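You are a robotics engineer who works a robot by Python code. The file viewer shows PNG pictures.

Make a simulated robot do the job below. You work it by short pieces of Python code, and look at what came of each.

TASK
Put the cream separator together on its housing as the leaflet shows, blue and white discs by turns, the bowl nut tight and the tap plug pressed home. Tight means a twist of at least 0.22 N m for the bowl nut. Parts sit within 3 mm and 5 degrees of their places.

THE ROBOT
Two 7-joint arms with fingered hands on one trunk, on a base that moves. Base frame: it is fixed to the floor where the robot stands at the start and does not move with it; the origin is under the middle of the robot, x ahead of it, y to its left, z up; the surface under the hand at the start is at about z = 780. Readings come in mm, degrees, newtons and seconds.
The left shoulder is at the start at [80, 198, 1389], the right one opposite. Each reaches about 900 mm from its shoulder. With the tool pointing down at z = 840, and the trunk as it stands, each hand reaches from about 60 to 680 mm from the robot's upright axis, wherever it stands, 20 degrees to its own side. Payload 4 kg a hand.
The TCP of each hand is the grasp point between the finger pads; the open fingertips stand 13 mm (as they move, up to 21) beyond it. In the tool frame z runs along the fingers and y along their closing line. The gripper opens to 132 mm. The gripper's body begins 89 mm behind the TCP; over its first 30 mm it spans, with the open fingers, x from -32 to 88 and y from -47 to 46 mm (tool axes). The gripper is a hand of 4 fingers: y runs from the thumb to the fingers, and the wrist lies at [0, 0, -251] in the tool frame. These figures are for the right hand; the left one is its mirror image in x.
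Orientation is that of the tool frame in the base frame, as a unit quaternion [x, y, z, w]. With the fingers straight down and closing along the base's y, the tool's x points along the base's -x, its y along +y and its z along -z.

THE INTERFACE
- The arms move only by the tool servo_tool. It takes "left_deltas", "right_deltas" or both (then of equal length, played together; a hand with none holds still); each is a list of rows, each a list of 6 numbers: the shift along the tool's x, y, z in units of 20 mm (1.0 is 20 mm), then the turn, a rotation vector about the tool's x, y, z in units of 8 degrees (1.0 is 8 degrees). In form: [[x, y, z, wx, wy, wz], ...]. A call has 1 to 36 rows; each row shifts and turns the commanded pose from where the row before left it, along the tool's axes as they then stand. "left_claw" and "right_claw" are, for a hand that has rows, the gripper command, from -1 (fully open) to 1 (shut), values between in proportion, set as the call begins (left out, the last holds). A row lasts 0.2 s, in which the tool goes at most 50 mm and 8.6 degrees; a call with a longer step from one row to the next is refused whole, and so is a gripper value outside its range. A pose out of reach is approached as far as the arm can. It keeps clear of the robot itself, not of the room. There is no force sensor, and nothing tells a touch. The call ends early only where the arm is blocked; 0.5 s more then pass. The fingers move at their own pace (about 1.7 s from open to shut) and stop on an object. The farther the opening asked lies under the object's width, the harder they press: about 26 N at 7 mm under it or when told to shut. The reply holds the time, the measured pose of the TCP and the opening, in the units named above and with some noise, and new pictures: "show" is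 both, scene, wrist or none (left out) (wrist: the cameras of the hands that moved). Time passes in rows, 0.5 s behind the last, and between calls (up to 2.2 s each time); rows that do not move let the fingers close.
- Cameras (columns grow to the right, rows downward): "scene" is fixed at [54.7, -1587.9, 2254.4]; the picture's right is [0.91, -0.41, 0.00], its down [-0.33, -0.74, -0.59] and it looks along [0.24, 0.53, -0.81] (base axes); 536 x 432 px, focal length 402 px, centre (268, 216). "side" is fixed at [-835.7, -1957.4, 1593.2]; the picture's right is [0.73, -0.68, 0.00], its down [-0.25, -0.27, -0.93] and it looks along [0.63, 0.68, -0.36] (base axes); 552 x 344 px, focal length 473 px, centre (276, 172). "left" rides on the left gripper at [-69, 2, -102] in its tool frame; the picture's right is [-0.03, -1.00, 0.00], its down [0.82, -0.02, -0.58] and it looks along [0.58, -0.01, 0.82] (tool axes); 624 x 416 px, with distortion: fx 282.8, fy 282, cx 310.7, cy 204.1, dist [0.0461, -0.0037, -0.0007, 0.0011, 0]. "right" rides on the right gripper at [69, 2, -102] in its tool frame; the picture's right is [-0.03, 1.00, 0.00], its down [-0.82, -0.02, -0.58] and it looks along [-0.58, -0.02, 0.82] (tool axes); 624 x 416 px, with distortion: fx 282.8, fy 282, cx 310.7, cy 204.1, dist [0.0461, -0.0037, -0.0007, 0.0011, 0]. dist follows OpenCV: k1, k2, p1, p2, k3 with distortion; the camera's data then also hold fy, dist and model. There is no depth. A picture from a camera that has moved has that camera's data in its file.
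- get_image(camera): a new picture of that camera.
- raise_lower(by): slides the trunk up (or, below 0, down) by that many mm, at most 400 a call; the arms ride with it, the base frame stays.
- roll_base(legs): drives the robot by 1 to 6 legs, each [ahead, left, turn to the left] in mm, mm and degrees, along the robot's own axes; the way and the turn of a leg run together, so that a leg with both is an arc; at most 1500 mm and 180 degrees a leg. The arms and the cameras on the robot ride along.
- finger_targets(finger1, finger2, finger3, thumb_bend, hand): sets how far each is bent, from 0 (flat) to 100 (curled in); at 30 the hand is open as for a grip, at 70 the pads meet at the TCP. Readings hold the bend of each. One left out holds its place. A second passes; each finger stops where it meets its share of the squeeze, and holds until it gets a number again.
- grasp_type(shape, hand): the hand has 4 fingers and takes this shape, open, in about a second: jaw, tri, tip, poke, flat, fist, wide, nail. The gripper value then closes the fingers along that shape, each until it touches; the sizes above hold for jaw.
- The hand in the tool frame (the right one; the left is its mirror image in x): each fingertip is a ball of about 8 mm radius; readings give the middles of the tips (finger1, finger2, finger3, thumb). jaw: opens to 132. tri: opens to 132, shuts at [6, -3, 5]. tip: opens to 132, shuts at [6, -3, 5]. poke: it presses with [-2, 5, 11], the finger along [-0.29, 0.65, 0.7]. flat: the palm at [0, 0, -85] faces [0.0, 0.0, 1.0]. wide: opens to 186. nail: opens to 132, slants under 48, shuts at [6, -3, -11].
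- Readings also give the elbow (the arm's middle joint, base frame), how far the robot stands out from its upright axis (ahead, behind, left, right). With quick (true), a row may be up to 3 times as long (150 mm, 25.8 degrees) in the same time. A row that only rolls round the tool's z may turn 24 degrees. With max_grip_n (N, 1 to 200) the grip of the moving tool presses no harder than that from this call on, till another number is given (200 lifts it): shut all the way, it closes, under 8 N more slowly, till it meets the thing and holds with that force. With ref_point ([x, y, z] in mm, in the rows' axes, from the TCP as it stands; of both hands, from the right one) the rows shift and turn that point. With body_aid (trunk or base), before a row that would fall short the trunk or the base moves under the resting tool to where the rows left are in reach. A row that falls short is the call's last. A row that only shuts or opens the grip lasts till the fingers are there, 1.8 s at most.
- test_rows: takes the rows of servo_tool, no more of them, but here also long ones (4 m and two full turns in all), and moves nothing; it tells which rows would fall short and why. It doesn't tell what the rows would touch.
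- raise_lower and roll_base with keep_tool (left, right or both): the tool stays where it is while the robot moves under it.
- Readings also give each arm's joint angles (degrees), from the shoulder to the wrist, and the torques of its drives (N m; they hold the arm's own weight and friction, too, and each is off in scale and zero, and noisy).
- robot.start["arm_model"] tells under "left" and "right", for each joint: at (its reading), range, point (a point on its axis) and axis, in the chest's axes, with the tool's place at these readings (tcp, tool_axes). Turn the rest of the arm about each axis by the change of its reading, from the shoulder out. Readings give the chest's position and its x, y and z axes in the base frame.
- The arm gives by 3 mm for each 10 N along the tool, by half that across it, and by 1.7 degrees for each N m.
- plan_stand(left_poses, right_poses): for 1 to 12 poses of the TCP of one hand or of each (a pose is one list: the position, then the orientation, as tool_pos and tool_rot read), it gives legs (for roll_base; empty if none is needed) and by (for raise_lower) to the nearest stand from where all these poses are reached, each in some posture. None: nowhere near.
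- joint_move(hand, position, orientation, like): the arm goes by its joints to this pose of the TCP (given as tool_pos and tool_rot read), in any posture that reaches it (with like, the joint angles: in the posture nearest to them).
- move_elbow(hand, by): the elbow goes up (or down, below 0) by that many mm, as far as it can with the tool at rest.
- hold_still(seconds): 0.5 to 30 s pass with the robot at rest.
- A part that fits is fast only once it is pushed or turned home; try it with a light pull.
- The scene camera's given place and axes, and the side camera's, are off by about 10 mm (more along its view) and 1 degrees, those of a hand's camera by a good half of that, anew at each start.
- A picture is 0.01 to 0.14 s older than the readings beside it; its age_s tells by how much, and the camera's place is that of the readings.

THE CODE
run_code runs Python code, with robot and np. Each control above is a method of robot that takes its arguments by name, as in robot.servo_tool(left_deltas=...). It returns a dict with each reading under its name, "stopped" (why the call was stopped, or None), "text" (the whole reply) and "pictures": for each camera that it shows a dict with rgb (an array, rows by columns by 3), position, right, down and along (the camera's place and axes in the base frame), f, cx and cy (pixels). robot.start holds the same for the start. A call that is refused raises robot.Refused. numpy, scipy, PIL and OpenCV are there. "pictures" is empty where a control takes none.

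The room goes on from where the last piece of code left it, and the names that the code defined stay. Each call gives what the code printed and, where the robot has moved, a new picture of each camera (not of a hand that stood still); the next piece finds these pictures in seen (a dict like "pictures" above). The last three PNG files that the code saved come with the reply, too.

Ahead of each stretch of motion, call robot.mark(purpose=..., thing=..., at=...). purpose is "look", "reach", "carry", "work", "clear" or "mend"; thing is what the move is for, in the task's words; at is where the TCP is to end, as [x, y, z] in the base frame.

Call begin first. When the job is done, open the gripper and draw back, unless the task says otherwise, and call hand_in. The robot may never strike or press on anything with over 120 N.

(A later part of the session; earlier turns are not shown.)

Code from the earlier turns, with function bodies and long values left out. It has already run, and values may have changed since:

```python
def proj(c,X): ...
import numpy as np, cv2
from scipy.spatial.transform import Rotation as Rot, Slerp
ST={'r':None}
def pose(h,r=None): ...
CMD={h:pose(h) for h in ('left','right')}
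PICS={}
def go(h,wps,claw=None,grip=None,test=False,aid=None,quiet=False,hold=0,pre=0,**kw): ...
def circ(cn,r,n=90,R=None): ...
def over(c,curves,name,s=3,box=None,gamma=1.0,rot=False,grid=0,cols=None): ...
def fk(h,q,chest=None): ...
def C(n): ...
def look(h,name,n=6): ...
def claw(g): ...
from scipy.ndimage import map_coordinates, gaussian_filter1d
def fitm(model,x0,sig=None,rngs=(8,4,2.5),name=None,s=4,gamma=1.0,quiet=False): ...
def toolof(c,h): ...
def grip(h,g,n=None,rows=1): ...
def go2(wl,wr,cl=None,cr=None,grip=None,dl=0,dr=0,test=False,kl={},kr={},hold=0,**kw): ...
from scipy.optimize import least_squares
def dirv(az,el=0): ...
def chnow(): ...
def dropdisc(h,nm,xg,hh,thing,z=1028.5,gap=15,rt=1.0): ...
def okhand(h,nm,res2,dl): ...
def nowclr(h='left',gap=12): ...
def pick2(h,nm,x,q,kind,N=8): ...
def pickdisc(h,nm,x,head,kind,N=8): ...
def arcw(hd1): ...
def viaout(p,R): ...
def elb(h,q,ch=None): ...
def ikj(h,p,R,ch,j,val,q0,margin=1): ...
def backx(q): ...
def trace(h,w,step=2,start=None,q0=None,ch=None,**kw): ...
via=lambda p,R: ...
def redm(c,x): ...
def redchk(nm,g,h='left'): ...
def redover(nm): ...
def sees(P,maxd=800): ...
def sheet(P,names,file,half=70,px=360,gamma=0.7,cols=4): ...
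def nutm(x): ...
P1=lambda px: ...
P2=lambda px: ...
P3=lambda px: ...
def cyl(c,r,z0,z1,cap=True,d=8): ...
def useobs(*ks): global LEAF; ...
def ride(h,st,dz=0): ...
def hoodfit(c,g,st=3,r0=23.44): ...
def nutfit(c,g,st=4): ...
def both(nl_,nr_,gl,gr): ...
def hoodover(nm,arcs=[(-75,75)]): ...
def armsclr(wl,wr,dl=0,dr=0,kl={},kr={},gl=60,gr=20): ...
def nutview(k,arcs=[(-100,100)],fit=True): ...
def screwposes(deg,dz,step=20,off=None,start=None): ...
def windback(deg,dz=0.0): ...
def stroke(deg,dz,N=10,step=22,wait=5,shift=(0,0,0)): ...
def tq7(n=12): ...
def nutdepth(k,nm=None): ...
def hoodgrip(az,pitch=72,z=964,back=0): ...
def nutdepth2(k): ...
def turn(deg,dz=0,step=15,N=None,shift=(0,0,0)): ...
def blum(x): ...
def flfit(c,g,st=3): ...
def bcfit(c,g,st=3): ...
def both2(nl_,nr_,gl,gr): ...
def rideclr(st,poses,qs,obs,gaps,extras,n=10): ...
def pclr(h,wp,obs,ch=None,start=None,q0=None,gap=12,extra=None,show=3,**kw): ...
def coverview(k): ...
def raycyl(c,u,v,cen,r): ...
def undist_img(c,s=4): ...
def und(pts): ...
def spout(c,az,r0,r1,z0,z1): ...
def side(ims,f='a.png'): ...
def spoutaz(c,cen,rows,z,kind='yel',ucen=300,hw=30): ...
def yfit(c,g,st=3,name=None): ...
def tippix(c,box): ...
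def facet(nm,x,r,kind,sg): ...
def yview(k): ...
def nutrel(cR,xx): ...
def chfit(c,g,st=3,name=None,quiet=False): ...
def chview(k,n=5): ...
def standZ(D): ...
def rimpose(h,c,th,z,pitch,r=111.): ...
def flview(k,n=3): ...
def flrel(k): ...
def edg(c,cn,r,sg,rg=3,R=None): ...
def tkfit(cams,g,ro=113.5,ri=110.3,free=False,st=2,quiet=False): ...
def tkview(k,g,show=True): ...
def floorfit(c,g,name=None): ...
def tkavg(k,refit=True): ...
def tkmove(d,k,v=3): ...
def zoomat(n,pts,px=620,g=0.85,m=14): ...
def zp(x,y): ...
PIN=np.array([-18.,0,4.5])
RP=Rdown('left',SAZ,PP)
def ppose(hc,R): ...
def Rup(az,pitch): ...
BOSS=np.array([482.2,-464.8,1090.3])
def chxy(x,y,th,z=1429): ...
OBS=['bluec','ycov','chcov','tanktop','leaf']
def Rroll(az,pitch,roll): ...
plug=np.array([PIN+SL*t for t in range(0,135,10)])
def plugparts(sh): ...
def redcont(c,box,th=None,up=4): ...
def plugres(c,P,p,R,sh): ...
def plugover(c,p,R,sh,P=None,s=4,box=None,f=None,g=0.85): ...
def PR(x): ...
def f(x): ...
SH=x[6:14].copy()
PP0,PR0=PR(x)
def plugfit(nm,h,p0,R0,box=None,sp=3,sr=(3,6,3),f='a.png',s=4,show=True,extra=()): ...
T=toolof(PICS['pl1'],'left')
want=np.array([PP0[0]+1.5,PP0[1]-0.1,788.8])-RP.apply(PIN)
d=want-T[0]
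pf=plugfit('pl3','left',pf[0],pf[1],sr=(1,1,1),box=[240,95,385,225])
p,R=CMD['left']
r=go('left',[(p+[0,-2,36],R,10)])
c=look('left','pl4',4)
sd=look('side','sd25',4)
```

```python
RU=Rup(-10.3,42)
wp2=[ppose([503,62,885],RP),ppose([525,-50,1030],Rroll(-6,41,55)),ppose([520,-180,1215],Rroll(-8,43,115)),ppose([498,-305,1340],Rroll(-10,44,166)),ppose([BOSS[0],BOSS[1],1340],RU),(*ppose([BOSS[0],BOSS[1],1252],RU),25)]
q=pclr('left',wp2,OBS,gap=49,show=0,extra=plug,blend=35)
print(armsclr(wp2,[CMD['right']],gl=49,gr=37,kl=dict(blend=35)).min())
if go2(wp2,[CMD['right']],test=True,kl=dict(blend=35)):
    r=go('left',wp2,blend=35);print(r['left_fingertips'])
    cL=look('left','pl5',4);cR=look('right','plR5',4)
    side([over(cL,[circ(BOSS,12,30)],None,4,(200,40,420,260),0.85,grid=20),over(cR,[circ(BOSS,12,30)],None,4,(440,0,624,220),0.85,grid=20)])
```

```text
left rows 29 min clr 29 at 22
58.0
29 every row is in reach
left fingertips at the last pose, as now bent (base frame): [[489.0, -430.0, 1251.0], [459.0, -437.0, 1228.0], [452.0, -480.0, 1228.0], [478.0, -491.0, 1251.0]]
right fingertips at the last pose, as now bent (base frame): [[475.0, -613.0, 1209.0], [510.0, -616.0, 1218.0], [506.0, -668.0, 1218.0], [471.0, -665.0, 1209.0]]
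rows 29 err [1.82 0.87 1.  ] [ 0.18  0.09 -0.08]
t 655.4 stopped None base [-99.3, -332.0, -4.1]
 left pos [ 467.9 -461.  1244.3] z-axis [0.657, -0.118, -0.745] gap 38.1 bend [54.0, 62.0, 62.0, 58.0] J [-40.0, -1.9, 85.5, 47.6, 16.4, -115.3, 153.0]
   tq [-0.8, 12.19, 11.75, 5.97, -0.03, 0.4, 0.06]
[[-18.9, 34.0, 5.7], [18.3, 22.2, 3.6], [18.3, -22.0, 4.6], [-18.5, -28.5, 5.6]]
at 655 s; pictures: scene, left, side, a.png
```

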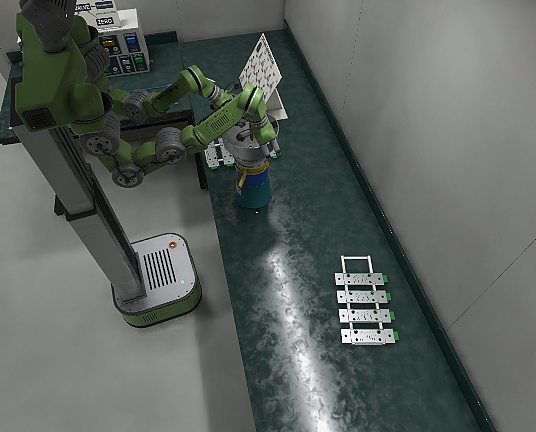

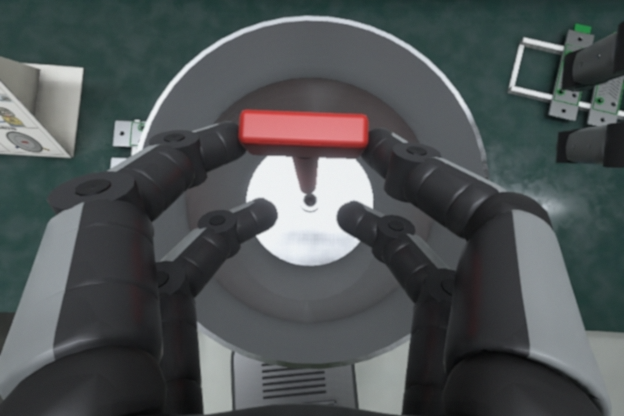

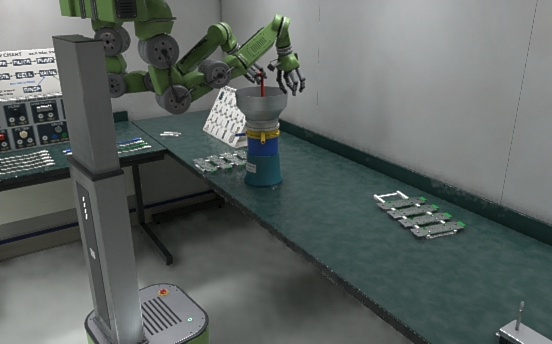

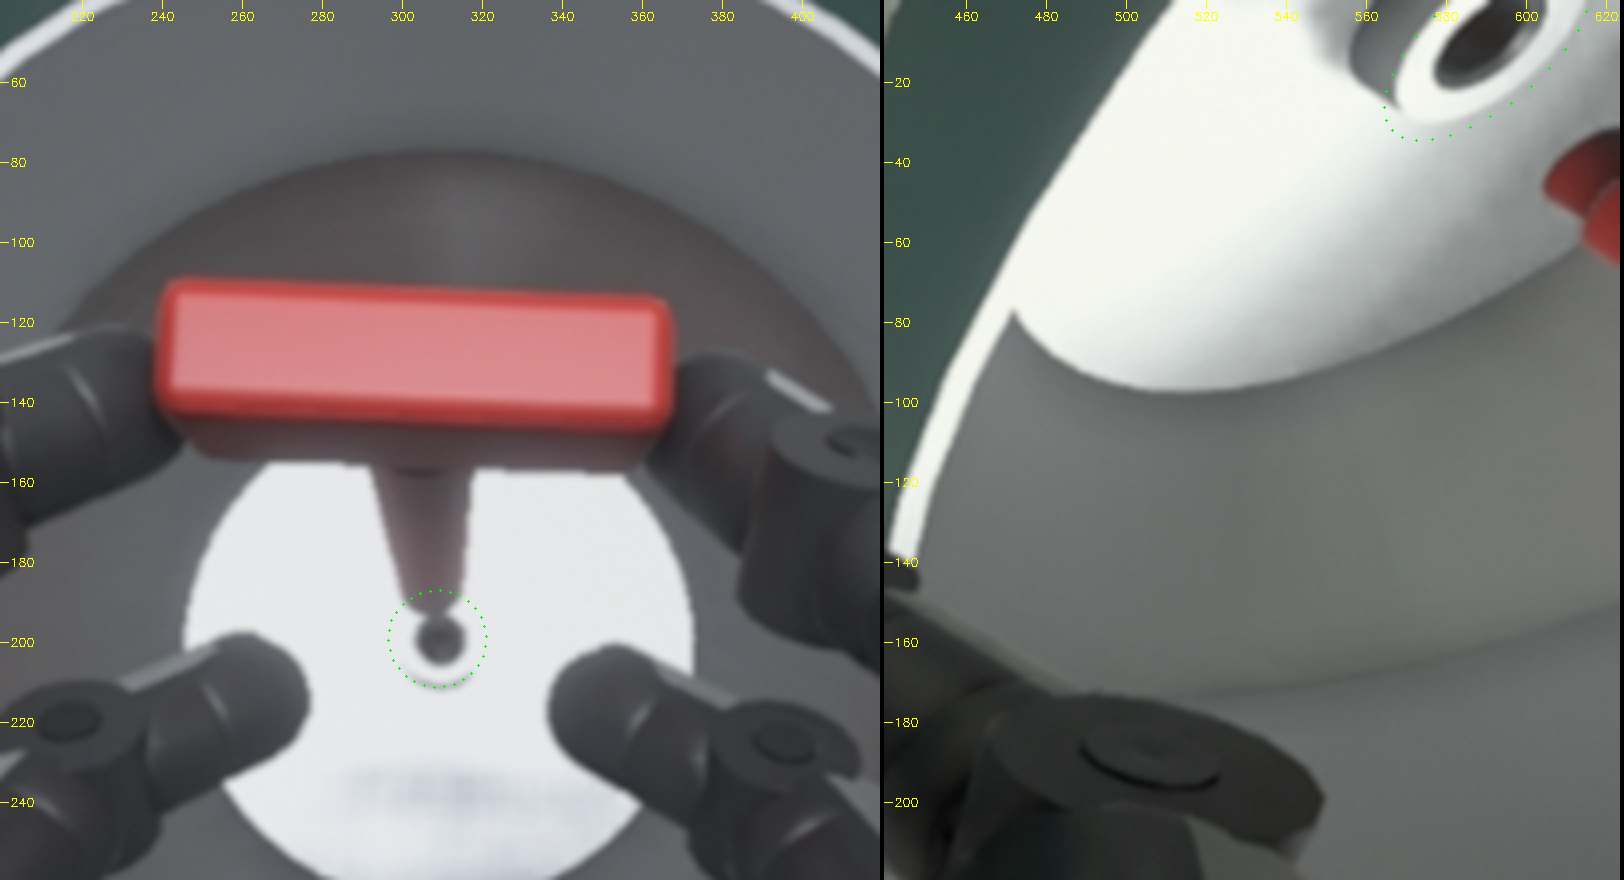

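```python
def lumcont(c,box,th,up=4):
    m=np.asarray(c['rgb'],np.float32)[box[1]:box[3],box[0]:box[2],1]
    m=cv2.resize(m,None,fx=up,fy=up,interpolation=cv2.INTER_CUBIC)
    cs,_=cv2.findContours((m<th).astype(np.uint8),cv2.RETR_LIST,cv2.CHAIN_APPROX_NONE)
    P=np.vstack([k[:,0] for k in cs if len(k)>20]).astype(float);H,W=m.shape;P=P[(P[:,0]>3)&(P[:,1]>3)&(P[:,0]<W-4)&(P[:,1]<H-4)][::2]
    return (P+.5)/up-.5+box[:2]
def socket(c,arc=[(0,360)],farc=None):
    return fitm(lambda x:[(c,x[:3],6.41,'lum',-1,arc)]+([(c,x[:3]+[0,0,-14.3],65.12,'lum',1,farc)] if farc else []),BOSS,sig=[3,3,0.2],rngs=(4,2.5,2))
def plugboth(k,Rl,pl_,sL=None,sR=None,vmax=None):
    cL=C('pl%d'%k);cR=C('plR%d'%k);T=toolof(PICS['pl%d'%k],'left')
    p0=T[0]+T[1].apply(pl_);R0=T[1]*Rl
    bL=socket(cL,[(60,280)],[(130,210),(60,110),(230,280)]) if sL is None else sL;bR=socket(cR,farc=[(-100,20)]) if sR is None else sR
    g=np.asarray(cL['rgb'],float)[...,1];th=(np.median(g[170:186,275:290])+np.median(g[170:186,303:311]))/2
    PL_=np.vstack([lumcont(cL,[285,161,330,vmax or 193],th),lumcont(cL,[270,148,290,162],th),lumcont(cL,[322,150,350,164],th),redcont(cL,[232,100,375,128])])
    PR_=redcont(cR,[540,0,624,110],th=0.25)
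    sig=np.array([2,2,2,2,6,2.]);x=np.zeros(6);mk=lambda x:(p0+x[:3],R0*Rot.from_rotvec(np.radians(x[3:])))
    for fs in (3,1,0.4):
        x=least_squares(lambda x:np.r_[plugres(cL,PL_,*mk(x),SH2),0.5*plugres(cR,PR_,mk(x)[0]+bR-bL,mk(x)[1],SH2),x/sig],x,loss='cauchy',f_scale=fs,x_scale=sig).x
    p,R=mk(x);tip=p+R.apply([SH2[7],0,0]);s_=R.apply([1,0,0]);t_=R.apply([0,1,0])
    print('tip - socket',tip-bL,'handle - socket',p-bL,'tilt deg',np.degrees(s_[:2]),'handle az %.1f'%(np.degrees(np.arctan2(t_[1],t_[0]))%180),'in tool',T[1].inv().apply(p-T[0]),'angle %.1f'%np.degrees(np.arctan2(*(T[1].inv()*R).apply([1,0,0])[[0,2]])))
    side([plugover(cL,p,R,SH2,PL_,s=5,box=(230,100,380,225)),plugover(cR,p+bR-bL,R,SH2,PR_,s=6,box=(520,0,624,104))])
    return T[1].inv()*R,T[1].inv().apply(p-T[0]),tip-bL,p-bL,bL,bR
SH2=np.array([9.9,24.7,6.3,2.0,7.25,120.8,5.2,134.7])
a=np.radians(41.5);sx=np.array([np.sin(a),0,np.cos(a)]);sy=np.array([0,-1.,0]);Rl=Rot.from_matrix(np.c_[sx,sy,np.cross(sx,sy)])
res=plugboth(5,Rl,np.array([-21,2.7,5.5]))
```

```text
fit [480.77, -465.28, 1092.81] n [44, 17] med [0.38, 0.19]
fit [480.66, -465.02, 1090.3] n [51, 0] med [0.12, None]
tip - socket [ 7.48  2.57 26.46] handle - socket [  7.84   3.75 161.15] tilt deg [-0.16 -0.5 ] handle az 79.1 in tool [-21.47   3.1    7.62] angle 41.9
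at 655 s; pictures: a.png
```

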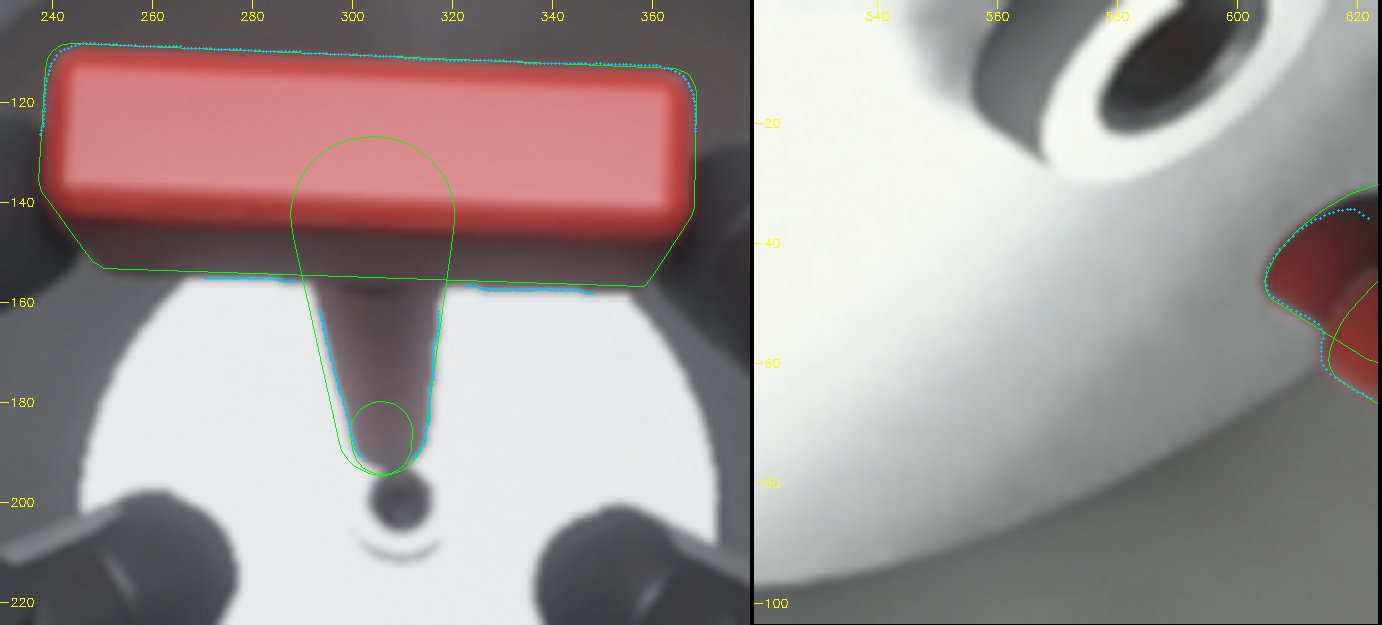

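```python
def sockL(c):
    return np.r_[fitm(lambda x:[(c,[x[0],x[1],BOSS[2]],x[2],'lum',-1,[(70,270)]),(c,[x[0],x[1],BOSS[2]-14.3],x[3],'lum',1,[(130,210),(55,100),(240,285)])],[481,-465,6.2,65.1],sig=[3,3,1,2],rngs=(4,2.5,2))[:2],BOSS[2]]
def plugboth(k,Rl,pl_,sL=None,sR=None,vmax=193):
    cL=C('pl%d'%k);cR=C('plR%d'%k);T=toolof(PICS['pl%d'%k],'left')
    p0=T[0]+T[1].apply(pl_);R0=T[1]*Rl
    bL=sockL(cL) if sL is None else sL;bR=socket(cR) if sR is None else sR
    g=np.asarray(cL['rgb'],float)[...,1];th=(np.median(g[170:186,275:290])+np.median(g[170:186,303:311]))/2
    PL_=lumcont(cL,[285,161,330,vmax],th);PH=redcont(cL,[232,100,375,128])
    PR_=redcont(cR,[540,0,624,110],th=0.25)
    sig=np.array([2,2,2,2,6,2.,2]);x=np.zeros(7);mk=lambda x:(p0+x[:3],R0*Rot.from_rotvec(np.radians(x[3:6])))
    for fs in (5,2,1,0.5):
        x=least_squares(lambda x:np.r_[plugres(cL,PL_,*mk(x),SH2)-x[6],0.5*plugres(cL,PH,*mk(x),SH2),0.4*plugres(cR,PR_,mk(x)[0]+bR-bL,mk(x)[1],SH2),x/sig],x,loss='cauchy',f_scale=fs,x_scale=sig).x
    p,R=mk(x);tip=p+R.apply([SH2[7],0,0]);s_=R.apply([1,0,0]);t_=R.apply([0,1,0])
    print('bias %.2f'%x[6],'tip - socket',tip-bL,'handle - socket',p-bL,'tilt deg',np.degrees(s_[:2]),'handle az %.1f'%(np.degrees(np.arctan2(t_[1],t_[0]))%180),'in tool',T[1].inv().apply(p-T[0]),'angle %.1f'%np.degrees(np.arctan2(*(T[1].inv()*R).apply([1,0,0])[[0,2]])))
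    side([plugover(cL,p,R,SH2,PL_,s=5,box=(230,100,380,225)),plugover(cR,p+bR-bL,R,SH2,PR_,s=6,box=(520,0,624,104))])
    return T[1].inv()*R,T[1].inv().apply(p-T[0]),tip-bL,p-bL,bL,bR
res=plugboth(5,Rl,np.array([-21,2.7,6.5]))
```

```text
fit [481.66, -465.52, 5.97, 65.6] n [40, 14] med [0.08, 0.17]
fit [480.66, -465.02, 1090.3] n [51] med [0.12]
bias -1.14 tip - socket [ 6.92  1.35 28.09] handle - socket [  7.4    4.   162.76] tilt deg [-0.2  -1.13] handle az 78.9 in tool [-21.19   3.2    8.58] angle 41.9
at 655 s; pictures: a.png
```

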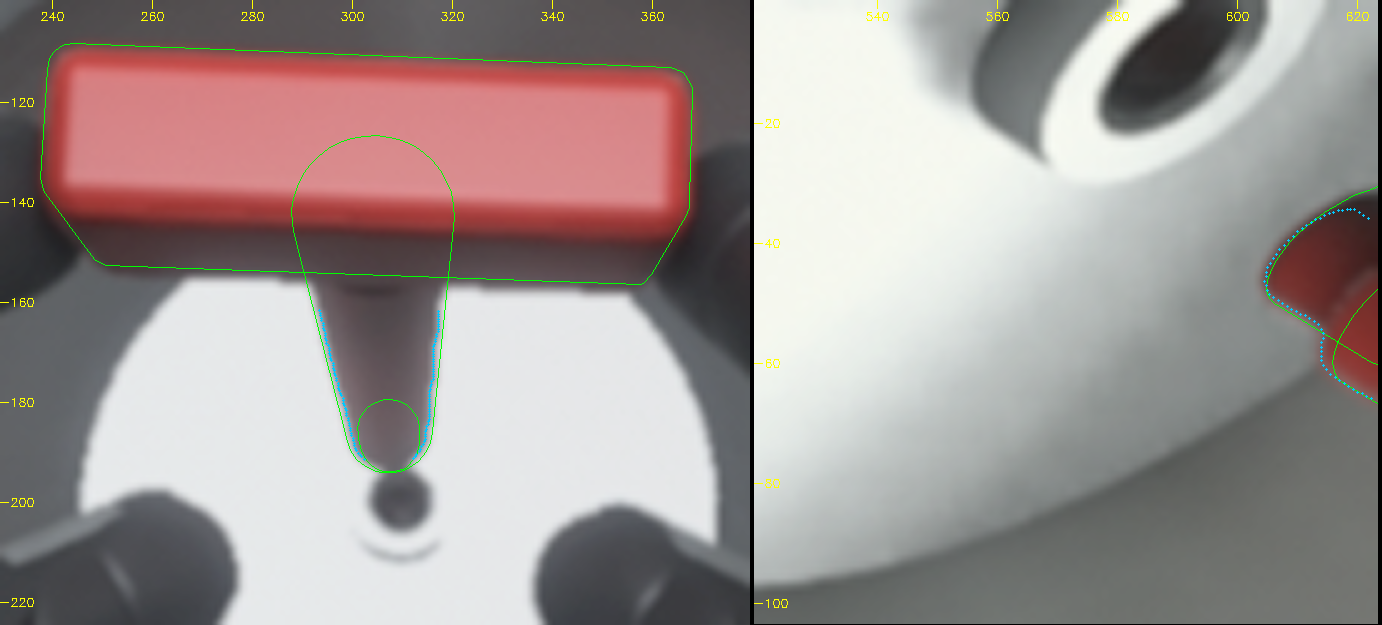

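```python
Rl,pl_,dt,dh,bL,bR=res
def plugmove(d,rot=None,v=8,pre_=None):
    p,R=CMD['left'];tipL=pl_+Rl.apply([SH2[7],0,0]);tip=p+R.apply(tipL)
    R2=R if rot is None else Rot.from_rotvec(np.radians(rot))*R
    w=[(tip+d-R2.apply(tipL),R2,v)]
    if pre_ is not None: w=[(tip+pre_-R2.apply(tipL),R2,v)]+w
    return go('left',w,blend=2)
print(Rot.from_rotvec(np.radians([1.1,-0.2,0])).apply([-0.0035,-0.0197,-1]))
r=plugmove(np.array([-6.9,-1.35,-23.5]),[1.1,-0.2,0.7],v=7,pre_=np.array([-6.5,-1.3,-15]))
cL=look('left','pl6',4);cR=look('right','plR6',4)
side([over(cL,[],None,6,(240,130,380,270),0.85,grid=20),over(cR,[],None,7,(520,0,624,104),0.85,grid=20)])
```

```text
[-0. -0. -1.]
rows 4 err [ 0.39  1.82 -0.17] [ 0.1   0.09 -0.26]
t 656.7 stopped None base [-99.3, -332.0, -4.1]
 left pos [ 459.1 -464.1 1219.6] z-axis [0.661, -0.099, -0.744] gap 38.9 bend [54.0, 61.0, 61.0, 58.0] J [-41.8, -5.7, 84.8, 48.3, 12.4, -111.7, 153.6]
   tq [-0.63, 11.64, 11.88, 6.18, -0.04, 0.39, 0.05]
at 657 s; pictures: scene, left, side, a.png
```

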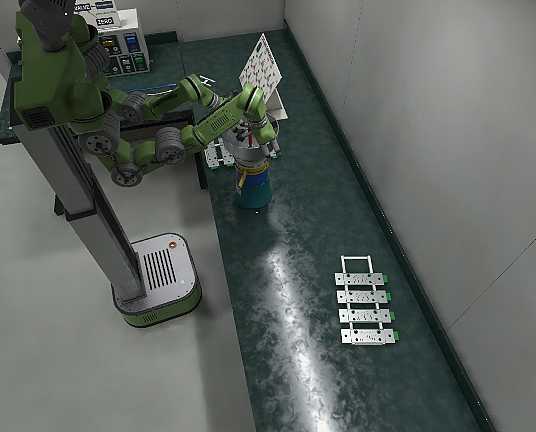

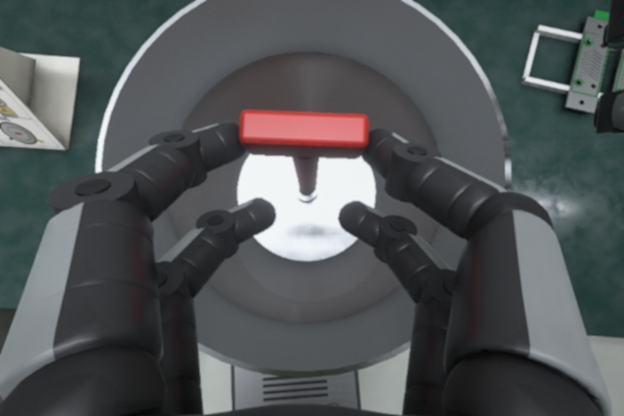

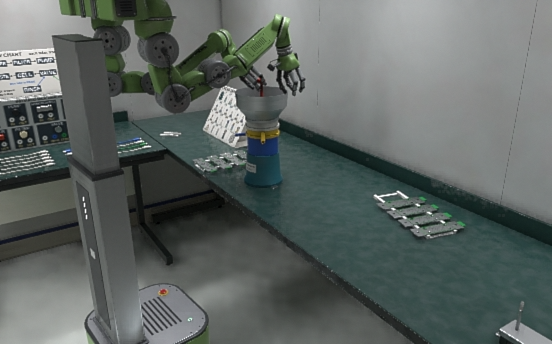

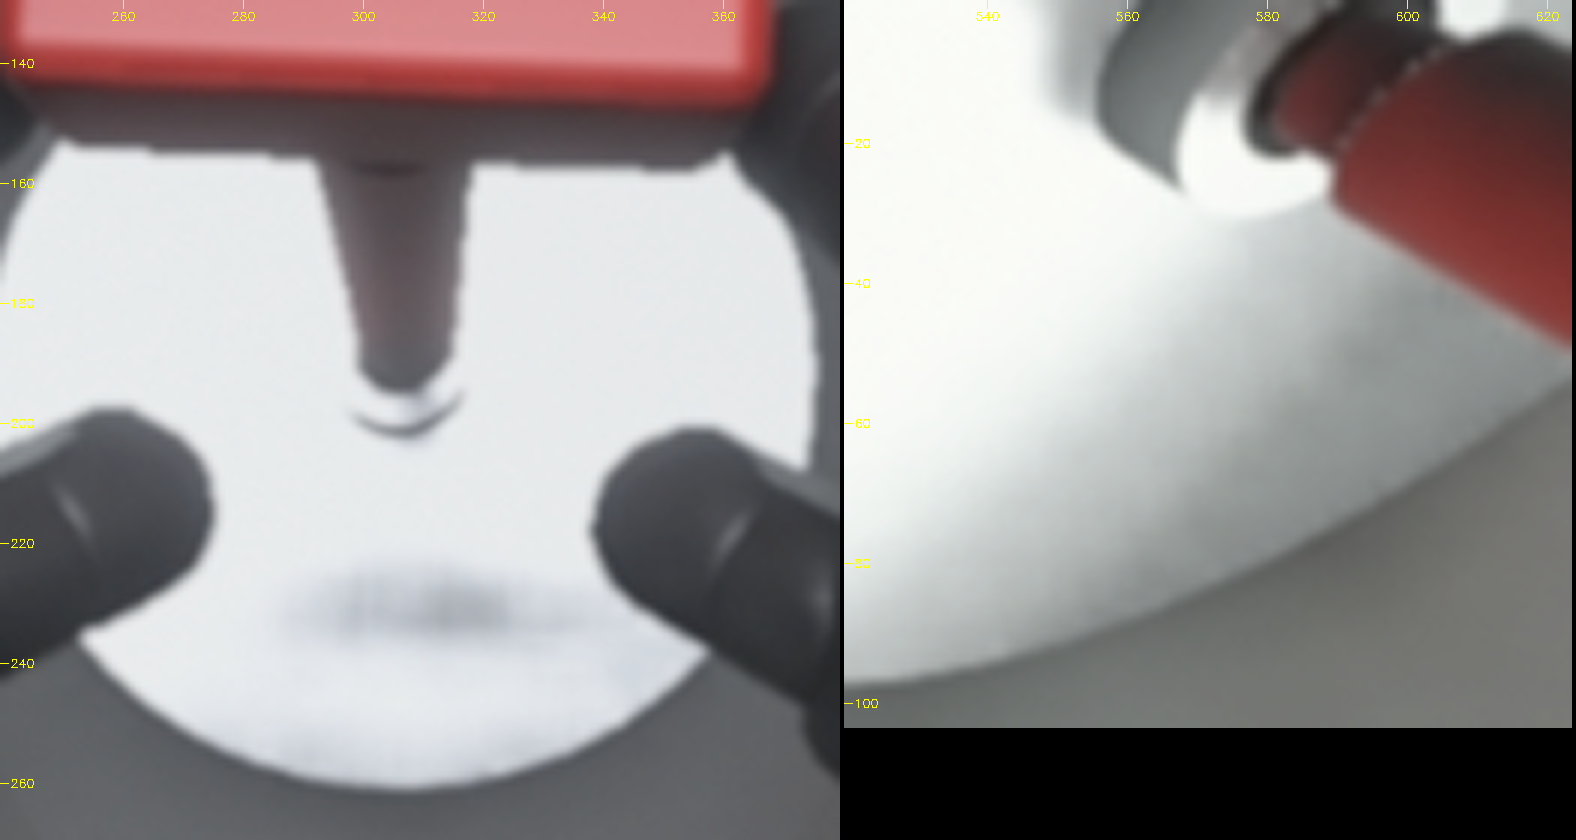

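```python
def sockF(c): return np.r_[fitm(lambda x:[(c,[x[0],x[1],BOSS[2]-14.3],65.6,'lum',1,[(130,210),(55,100),(240,285)])],[481.5,-465.3],sig=[3,3],rngs=(4,2.5,2)),BOSS[2]]
b5=sockF(C('pl5'));b6=sockF(cL)+(bL-b5)
R5=PICS['plR5'];R6=PICS['plR6']
cR6=dict(C('plR5'));cR6['rgb']=cR['rgb']   # right hand has not moved: reuse its pose
_C=C
def C(n): return (lambda d:(d.update(rgb=_C(n)['rgb']),d)[1])(dict(_C('plR5'))) if n.startswith('plR') else _C(n)
res6=plugboth(6,Rl,pl_,sL=b6,sR=bR,vmax=186)
```

```text
fit [481.81, -465.59] n [14] med [0.08]
fit [481.57, -464.06] n [13] med [0.08]
bias -1.25 tip - socket [-1.06 -1.5   2.79] handle - socket [ -0.53  -1.51 137.49] tilt deg [-0.22  0.01] handle az 79.6 in tool [-21.16   3.07   8.63] angle 42.2
at 657 s; pictures: a.png
```

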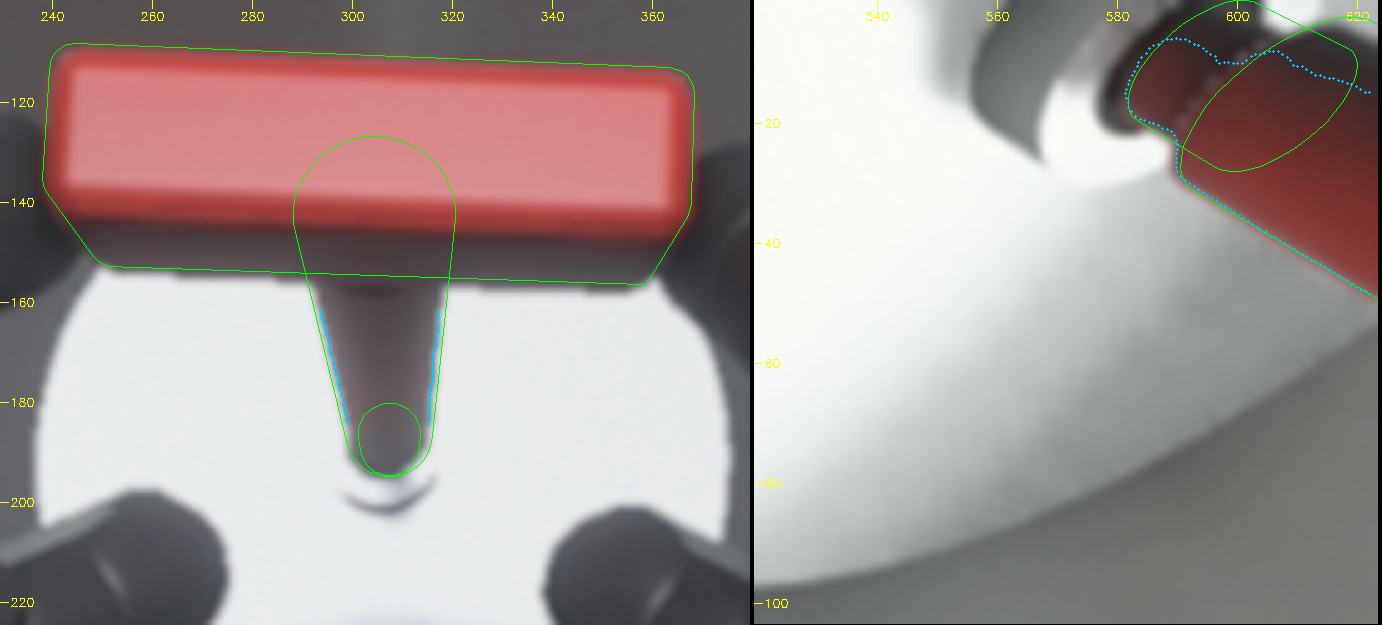

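```python
Rl,pl_=res6[:2]
robot.mark(purpose='work',thing='tap plug',at=[460,-463,1202])
r=plugmove(np.array([0.9,1.3,-9.0]),v=2.2,pre_=np.array([0.9,1.3,-1.0]))
def plugcheck(k):
    cL=look('left','pl%d'%k,4);look('right','plR%d'%k,4)
    return plugboth(k,Rl,pl_,sL=sockF(cL)+(bL-b5),sR=bR,vmax=184)
res7=plugcheck(7)
```

```text
rows 5 err [-0.81  1.52  0.13] [ 0.1   0.09 -0.26]
t 658.2 stopped None base [-99.3, -332.0, -4.1]
 left pos [ 458.8 -463.1 1210.9] z-axis [0.661, -0.099, -0.744] gap 37.6 bend [54.0, 62.0, 62.0, 59.0] J [-41.6, -6.9, 84.3, 49.0, 11.9, -110.4, 153.1]
   tq [-0.52, 11.04, 12.14, 6.51, -0.08, 0.46, 0.02]
fit [483.04, -463.94] n [14] med [0.14]
bias -1.31 tip - socket [ 0.23  0.32 -3.12] handle - socket [ -1.16   0.13 131.57] tilt deg [0.59 0.08] handle az 80.6 in tool [-22.63   2.68   5.55] angle 41.4
at 658 s; pictures: scene, left, side, a.png
```

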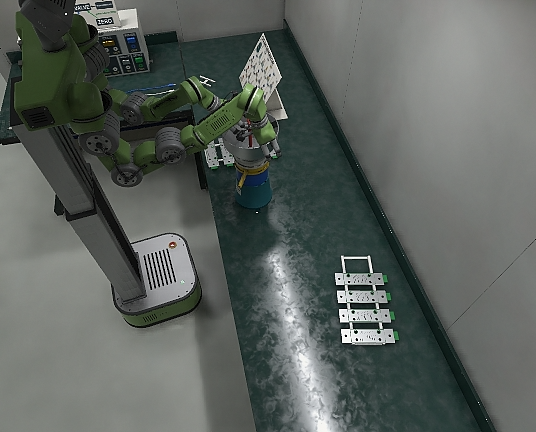

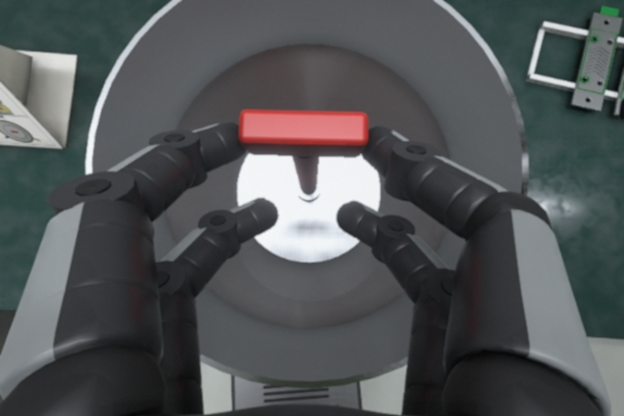

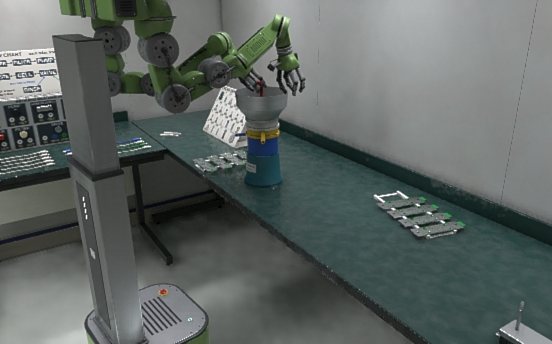

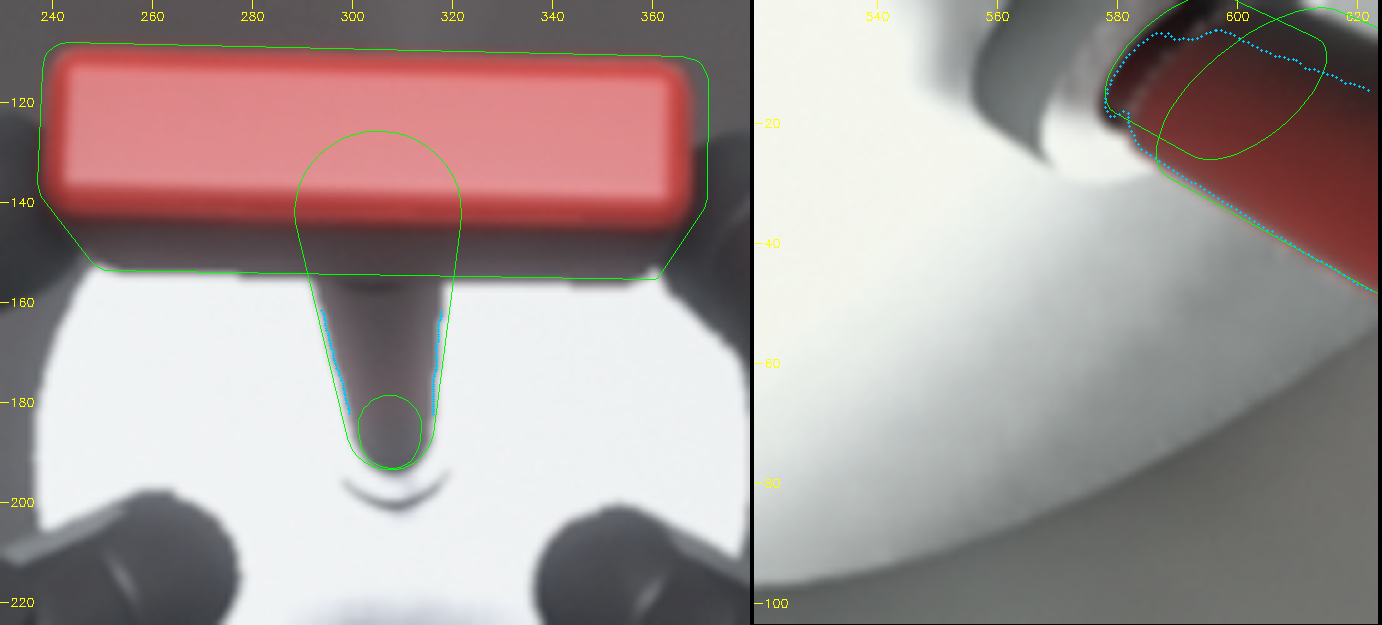

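```python
def shoulderz(k,show=True):
    c=C('plR%d'%k)
    im=np.asarray(c['rgb'],float);
    # red profile along the near lower silhouette of the stem, as a function of height above the socket
    zs=np.arange(-4,24,0.25);cam=np.array(c['position']);v=(bR-cam);v[2]=0;v/=np.linalg.norm(v);n=np.array([v[1],-v[0],0])
    o=[]
    for off in (6.3,):
        X=np.array([bR+[0,0,z]+n*off-v*np.sqrt(7.25**2-off**2) for z in zs]);u=proj(c,X)
        val=map_coordinates(im[...,0]-im[...,1],[u[:,1],u[:,0]],order=1);ref=np.median(val[-16:]);i=np.where(val<0.5*ref)[0];o.append(zs[i.max()] if len(i) else -9)
    if show:
        ims=[over(C('plR%d'%j),[circ(bR,7.25,24),circ(bR,11,30)],None,9,(550,0,624,60),0.7) for j in (k-1,k)];side(ims)
    return o
print([shoulderz(k,False) for k in (6,7)])
r=plugmove(np.array([0.3,0,-7.0]),v=2.2)
look('left','pl8',3);look('right','plR8',4);print(shoulderz(8))
```

```text
[[np.float64(14.0)], [np.float64(7.75)]]
rows 4 err [-1.11  2.42  0.03] [ 0.06  0.1  -0.15]
t 659.5 stopped None base [-99.3, -332.0, -4.1]
 left pos [ 458.8 -462.2 1203.8] z-axis [0.661, -0.098, -0.744] gap 38.9 bend [55.0, 62.0, 62.0, 58.0] J [-41.6, -7.4, 83.8, 49.3, 11.4, -109.3, 152.9]
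   tq [-0.75, 9.37, 10.91, 6.01, -0.02, 0.38, 0.03]
[np.float64(2.5)]
at 659 s; pictures: scene, left, side, a.png
```

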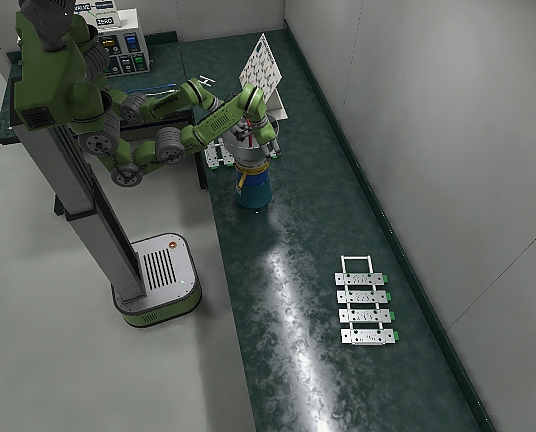

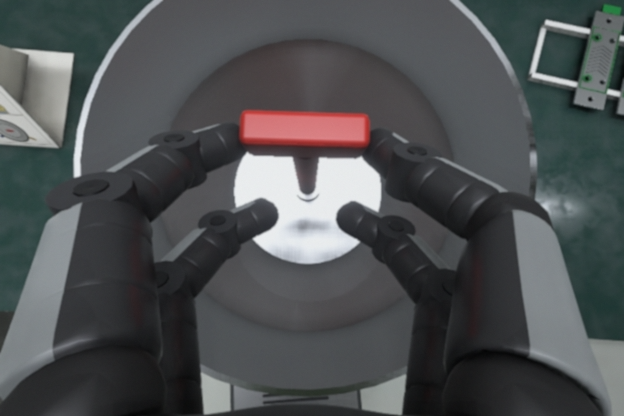

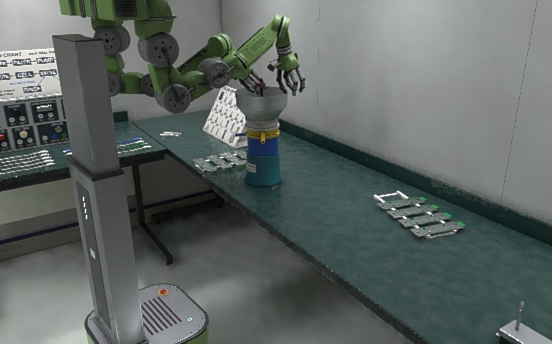

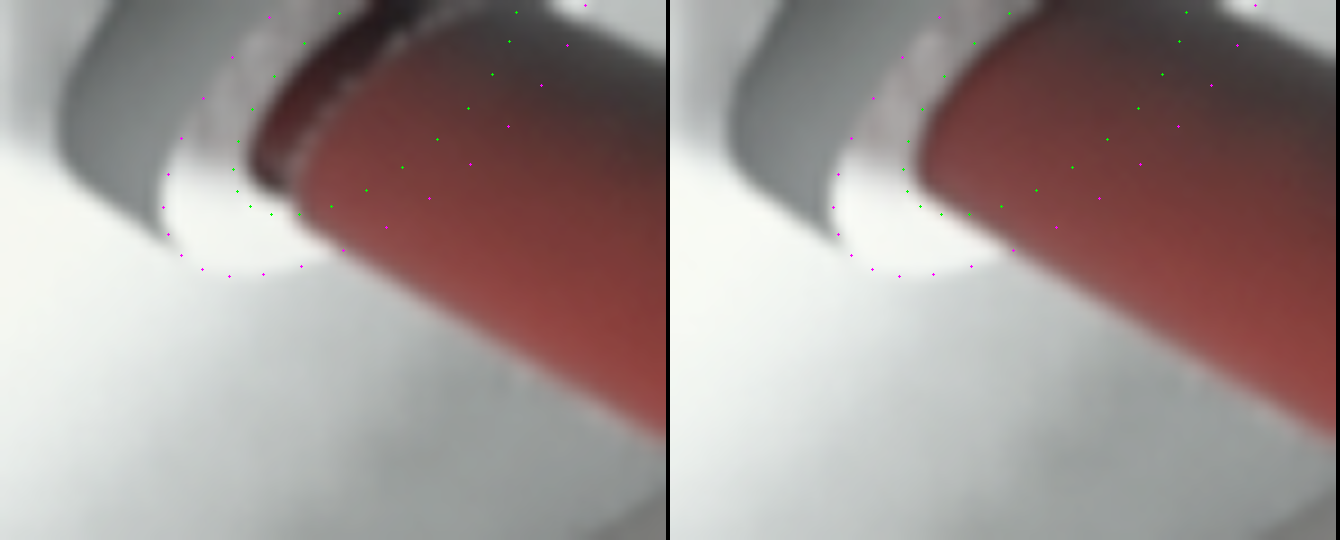

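```python
TQ0=np.array([-0.57,11.35,12.0,6.35,-0.06,0.42,0.03])
def force(h,tq0):
    q=np.array(ST['r'][h+'_joint angles'],float);ch=chnow();J=[]
    p0=fk(h,q,ch)[0][-1]
    for i in range(7):
        q2=q.copy();q2[i]+=0.1;J.append((fk(h,q2,ch)[0][-1]-p0)/np.radians(0.1)/1000)
    J=np.array(J);dt=np.array(ST['r'][h+'_joint torques'])-tq0
    return np.linalg.lstsq(J[:6],dt[:6],rcond=None)[0]
print('force on the thing',force('left',TQ0))
p,R=CMD['left']
r=go('left',[(p+[0,0,-6.0],R,1.6)],claw=claw(38),grip=22,pre=2)
print('force on the thing',force('left',TQ0),r['left_fingertips'])
look('left','pl9',3);look('right','plR9',4);print(shoulderz(9))
```

```text
force on the thing [-2.74  1.46 -1.71]
rows 6 err [0.89 1.82 4.23] [-0.09 -0.36 -0.2 ]
t 660.8 stopped None base [-99.3, -332.0, -4.1]
 left pos [ 460.8 -462.8 1202. ] z-axis [0.667, -0.101, -0.739] gap 38.9 bend [55.0, 62.0, 62.0, 58.0] J [-41.5, -7.8, 83.4, 49.7, 10.9, -108.5, 152.6]
   tq [-0.5, 6.0, 7.88, 3.48, 0.29, -0.1, 0.03]
force on the thing [-3.35  2.42 -7.23] [[-17.3, 32.9, 5.0], [18.3, 23.2, 4.3], [18.2, -22.1, 3.7], [-17.2, -27.8, 6.0]]
[np.float64(1.25)]
at 661 s; pictures: scene, side, a.png
```

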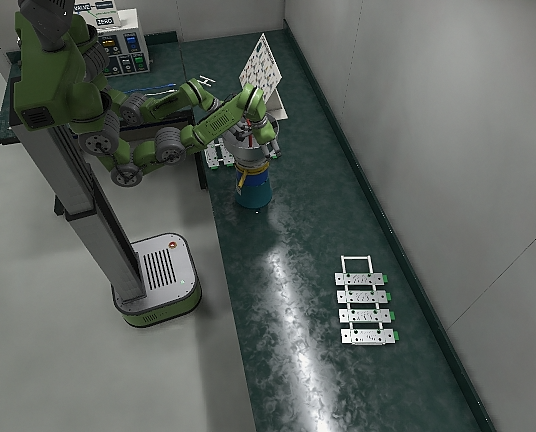

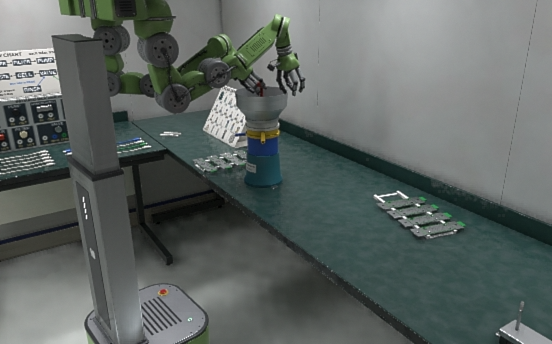

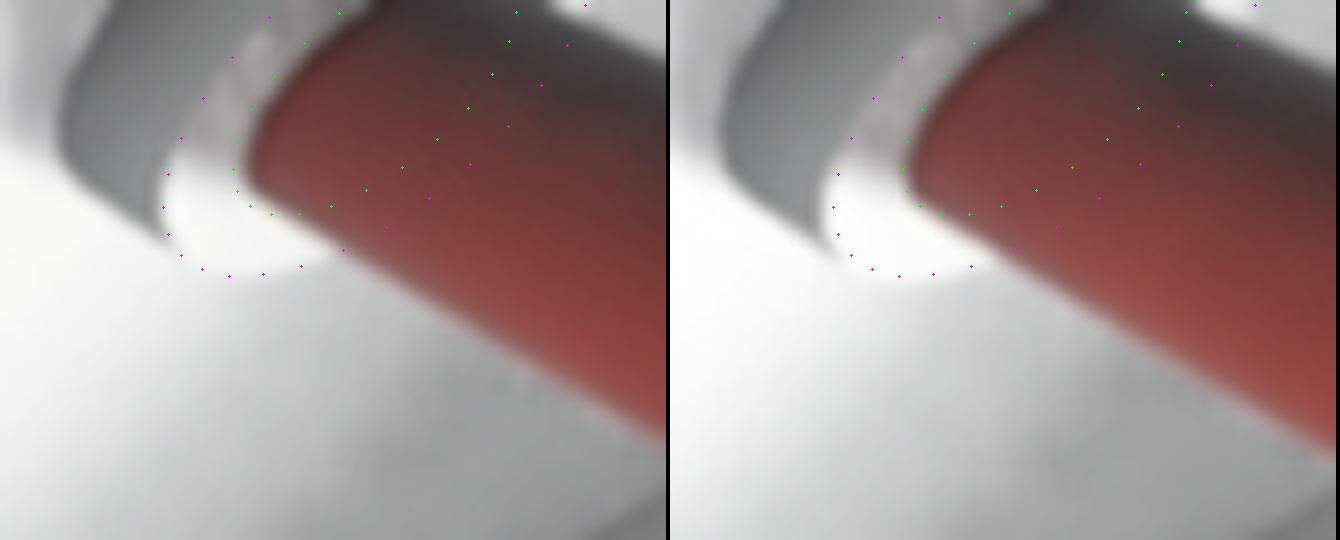

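```python
def gapfit(k):
    c=C('plR%d'%k)
    cam=np.array(c['position']);v=(bR-cam);az=np.degrees(np.arctan2(-v[1],-v[0]))
    x=fitm(lambda x:[(c,[x[0],x[1],BOSS[2]],RB_,'lum',1,[(az+35,az+100)]),(c,[x[0],x[1],BOSS[2]-14.3],65.12,'lum',1,[(-100,20)])],bR[:2],sig=[3,3],rngs=(3,2),quiet=True) if False else None
    im=np.asarray(c['rgb'],float);d=proj(c,np.array([bR,bR+[0,0,1.]]));d=d[1]-d[0];mm=np.linalg.norm(d);d/=mm
    o=[]
    for a in (az+55,az+65,az+75):
        u0=proj(c,np.array([bR+dirv(a)*7.1]))[0];t=np.arange(-18,10,0.1);U_=u0+t[:,None]*d
        g=map_coordinates(im[...,1],[U_[:,1],U_[:,0]],order=3);dg=gaussian_filter1d(g,4,order=1)
        i1=np.argmin(np.where(t>-4,dg,0));i0=np.argmax(np.where(t<-3,dg,0));o.append((round(t[i0]/mm,2),round(t[i1]/mm,2),round((t[i1]-t[i0])/mm,2)))
    return az,o
for k in (5,7,8,9): print(k,gapfit(k))
side([over(C('pl%d'%k),[],None,4.5,(215,95,395,225),0.8,grid=20) for k in (8,9)])
```

```text
5 (np.float64(-115.99807662306002), [(np.float64(-6.09), np.float64(1.03), np.float64(7.12)), (np.float64(-6.78), np.float64(1.46), np.float64(8.24)), (np.float64(-7.64), np.float64(0.6), np.float64(8.24))])
7 (np.float64(-115.99807662306002), [(np.float64(-6.09), np.float64(1.2), np.float64(7.29)), (np.float64(-6.86), np.float64(6.35), np.float64(13.21)), (np.float64(-7.72), np.float64(5.23), np.float64(12.96))])
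8 (np.float64(-115.99807662306002), [(np.float64(-5.83), np.float64(0.94), np.float64(6.78)), (np.float64(-6.69), np.float64(0.86), np.float64(7.55)), (np.float64(-7.72), np.float64(0.51), np.float64(8.24))])
9 (np.float64(-115.99807662306002), [(np.float64(-6.35), np.float64(-0.09), np.float64(6.26)), (np.float64(-6.95), np.float64(0.09), np.float64(7.04)), (np.float64(-8.07), np.float64(-0.6), np.float64(7.47))])
at 661 s; pictures: a.png
```

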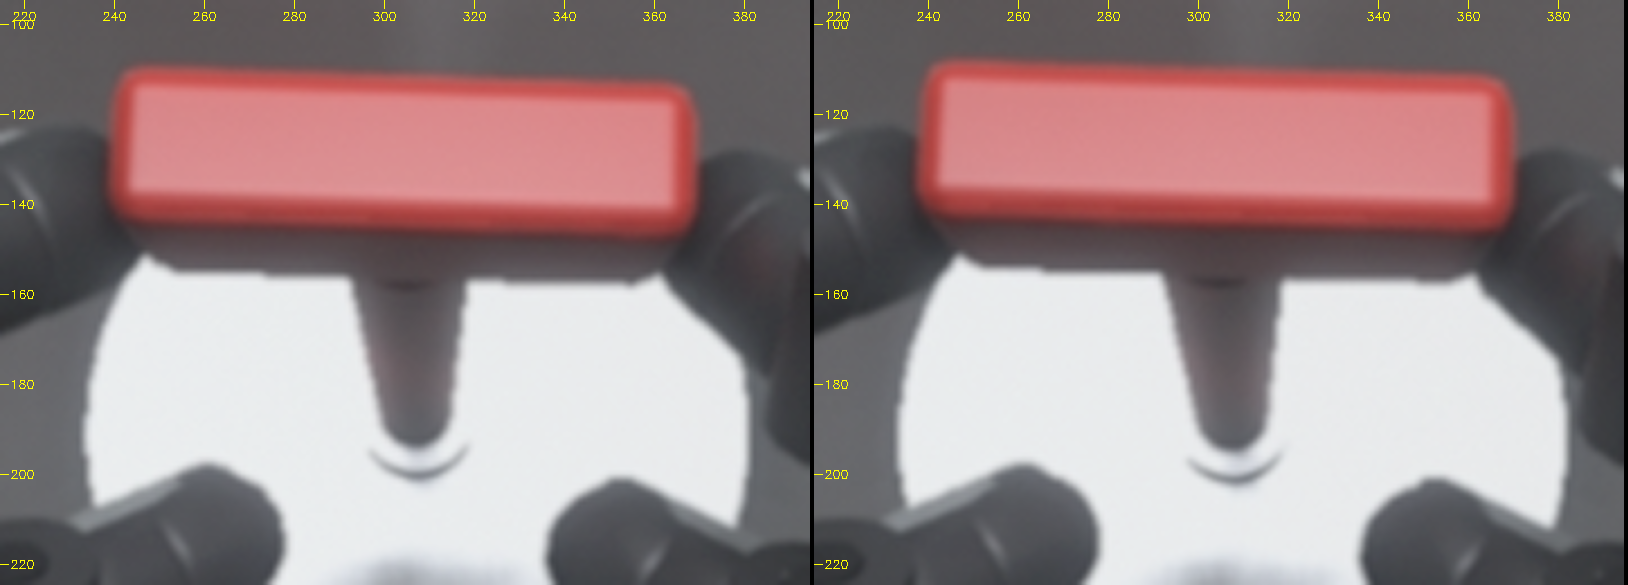

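```python
p,R=CMD['left']
r=go('left',[(p+[-0.8,0,-8.0],R,2.2)])
print('force on the thing',force('left',TQ0),r['left_fingertips'])
look('left','pl10',3);look('right','plR10',4);print(gapfit(10))
side([over(C('pl10'),[],None,4.5,(215,95,395,225),0.8,grid=20),over(C('plR10'),[],None,9,(550,0,624,60),0.7)])
```

```text
rows 4 err [-0.81  1.02 -0.17] [ 0.06  0.1  -0.15]
t 662.1 stopped None base [-99.3, -332.0, -4.1]
 left pos [ 458.3 -463.6 1189.6] z-axis [0.661, -0.098, -0.744] gap 37.1 bend [56.0, 62.0, 63.0, 59.0] J [-41.6, -8.6, 82.7, 50.0, 10.4, -107.3, 152.5]
   tq [-0.11, 10.97, 12.5, 7.23, -0.13, 0.52, 0.03]
force on the thing [-1.62  1.78  1.07] [[-18.0, 30.9, 5.5], [18.0, 21.7, 3.9], [18.2, -21.3, 4.0], [-18.0, -26.6, 5.0]]
(np.float64(-115.99807662306002), [(np.float64(-5.66), np.float64(1.46), np.float64(7.12)), (np.float64(-6.44), np.float64(1.63), np.float64(8.07)), (np.float64(-7.47), np.float64(5.23), np.float64(12.7))])
at 662 s; pictures: scene, left, side, a.png
```

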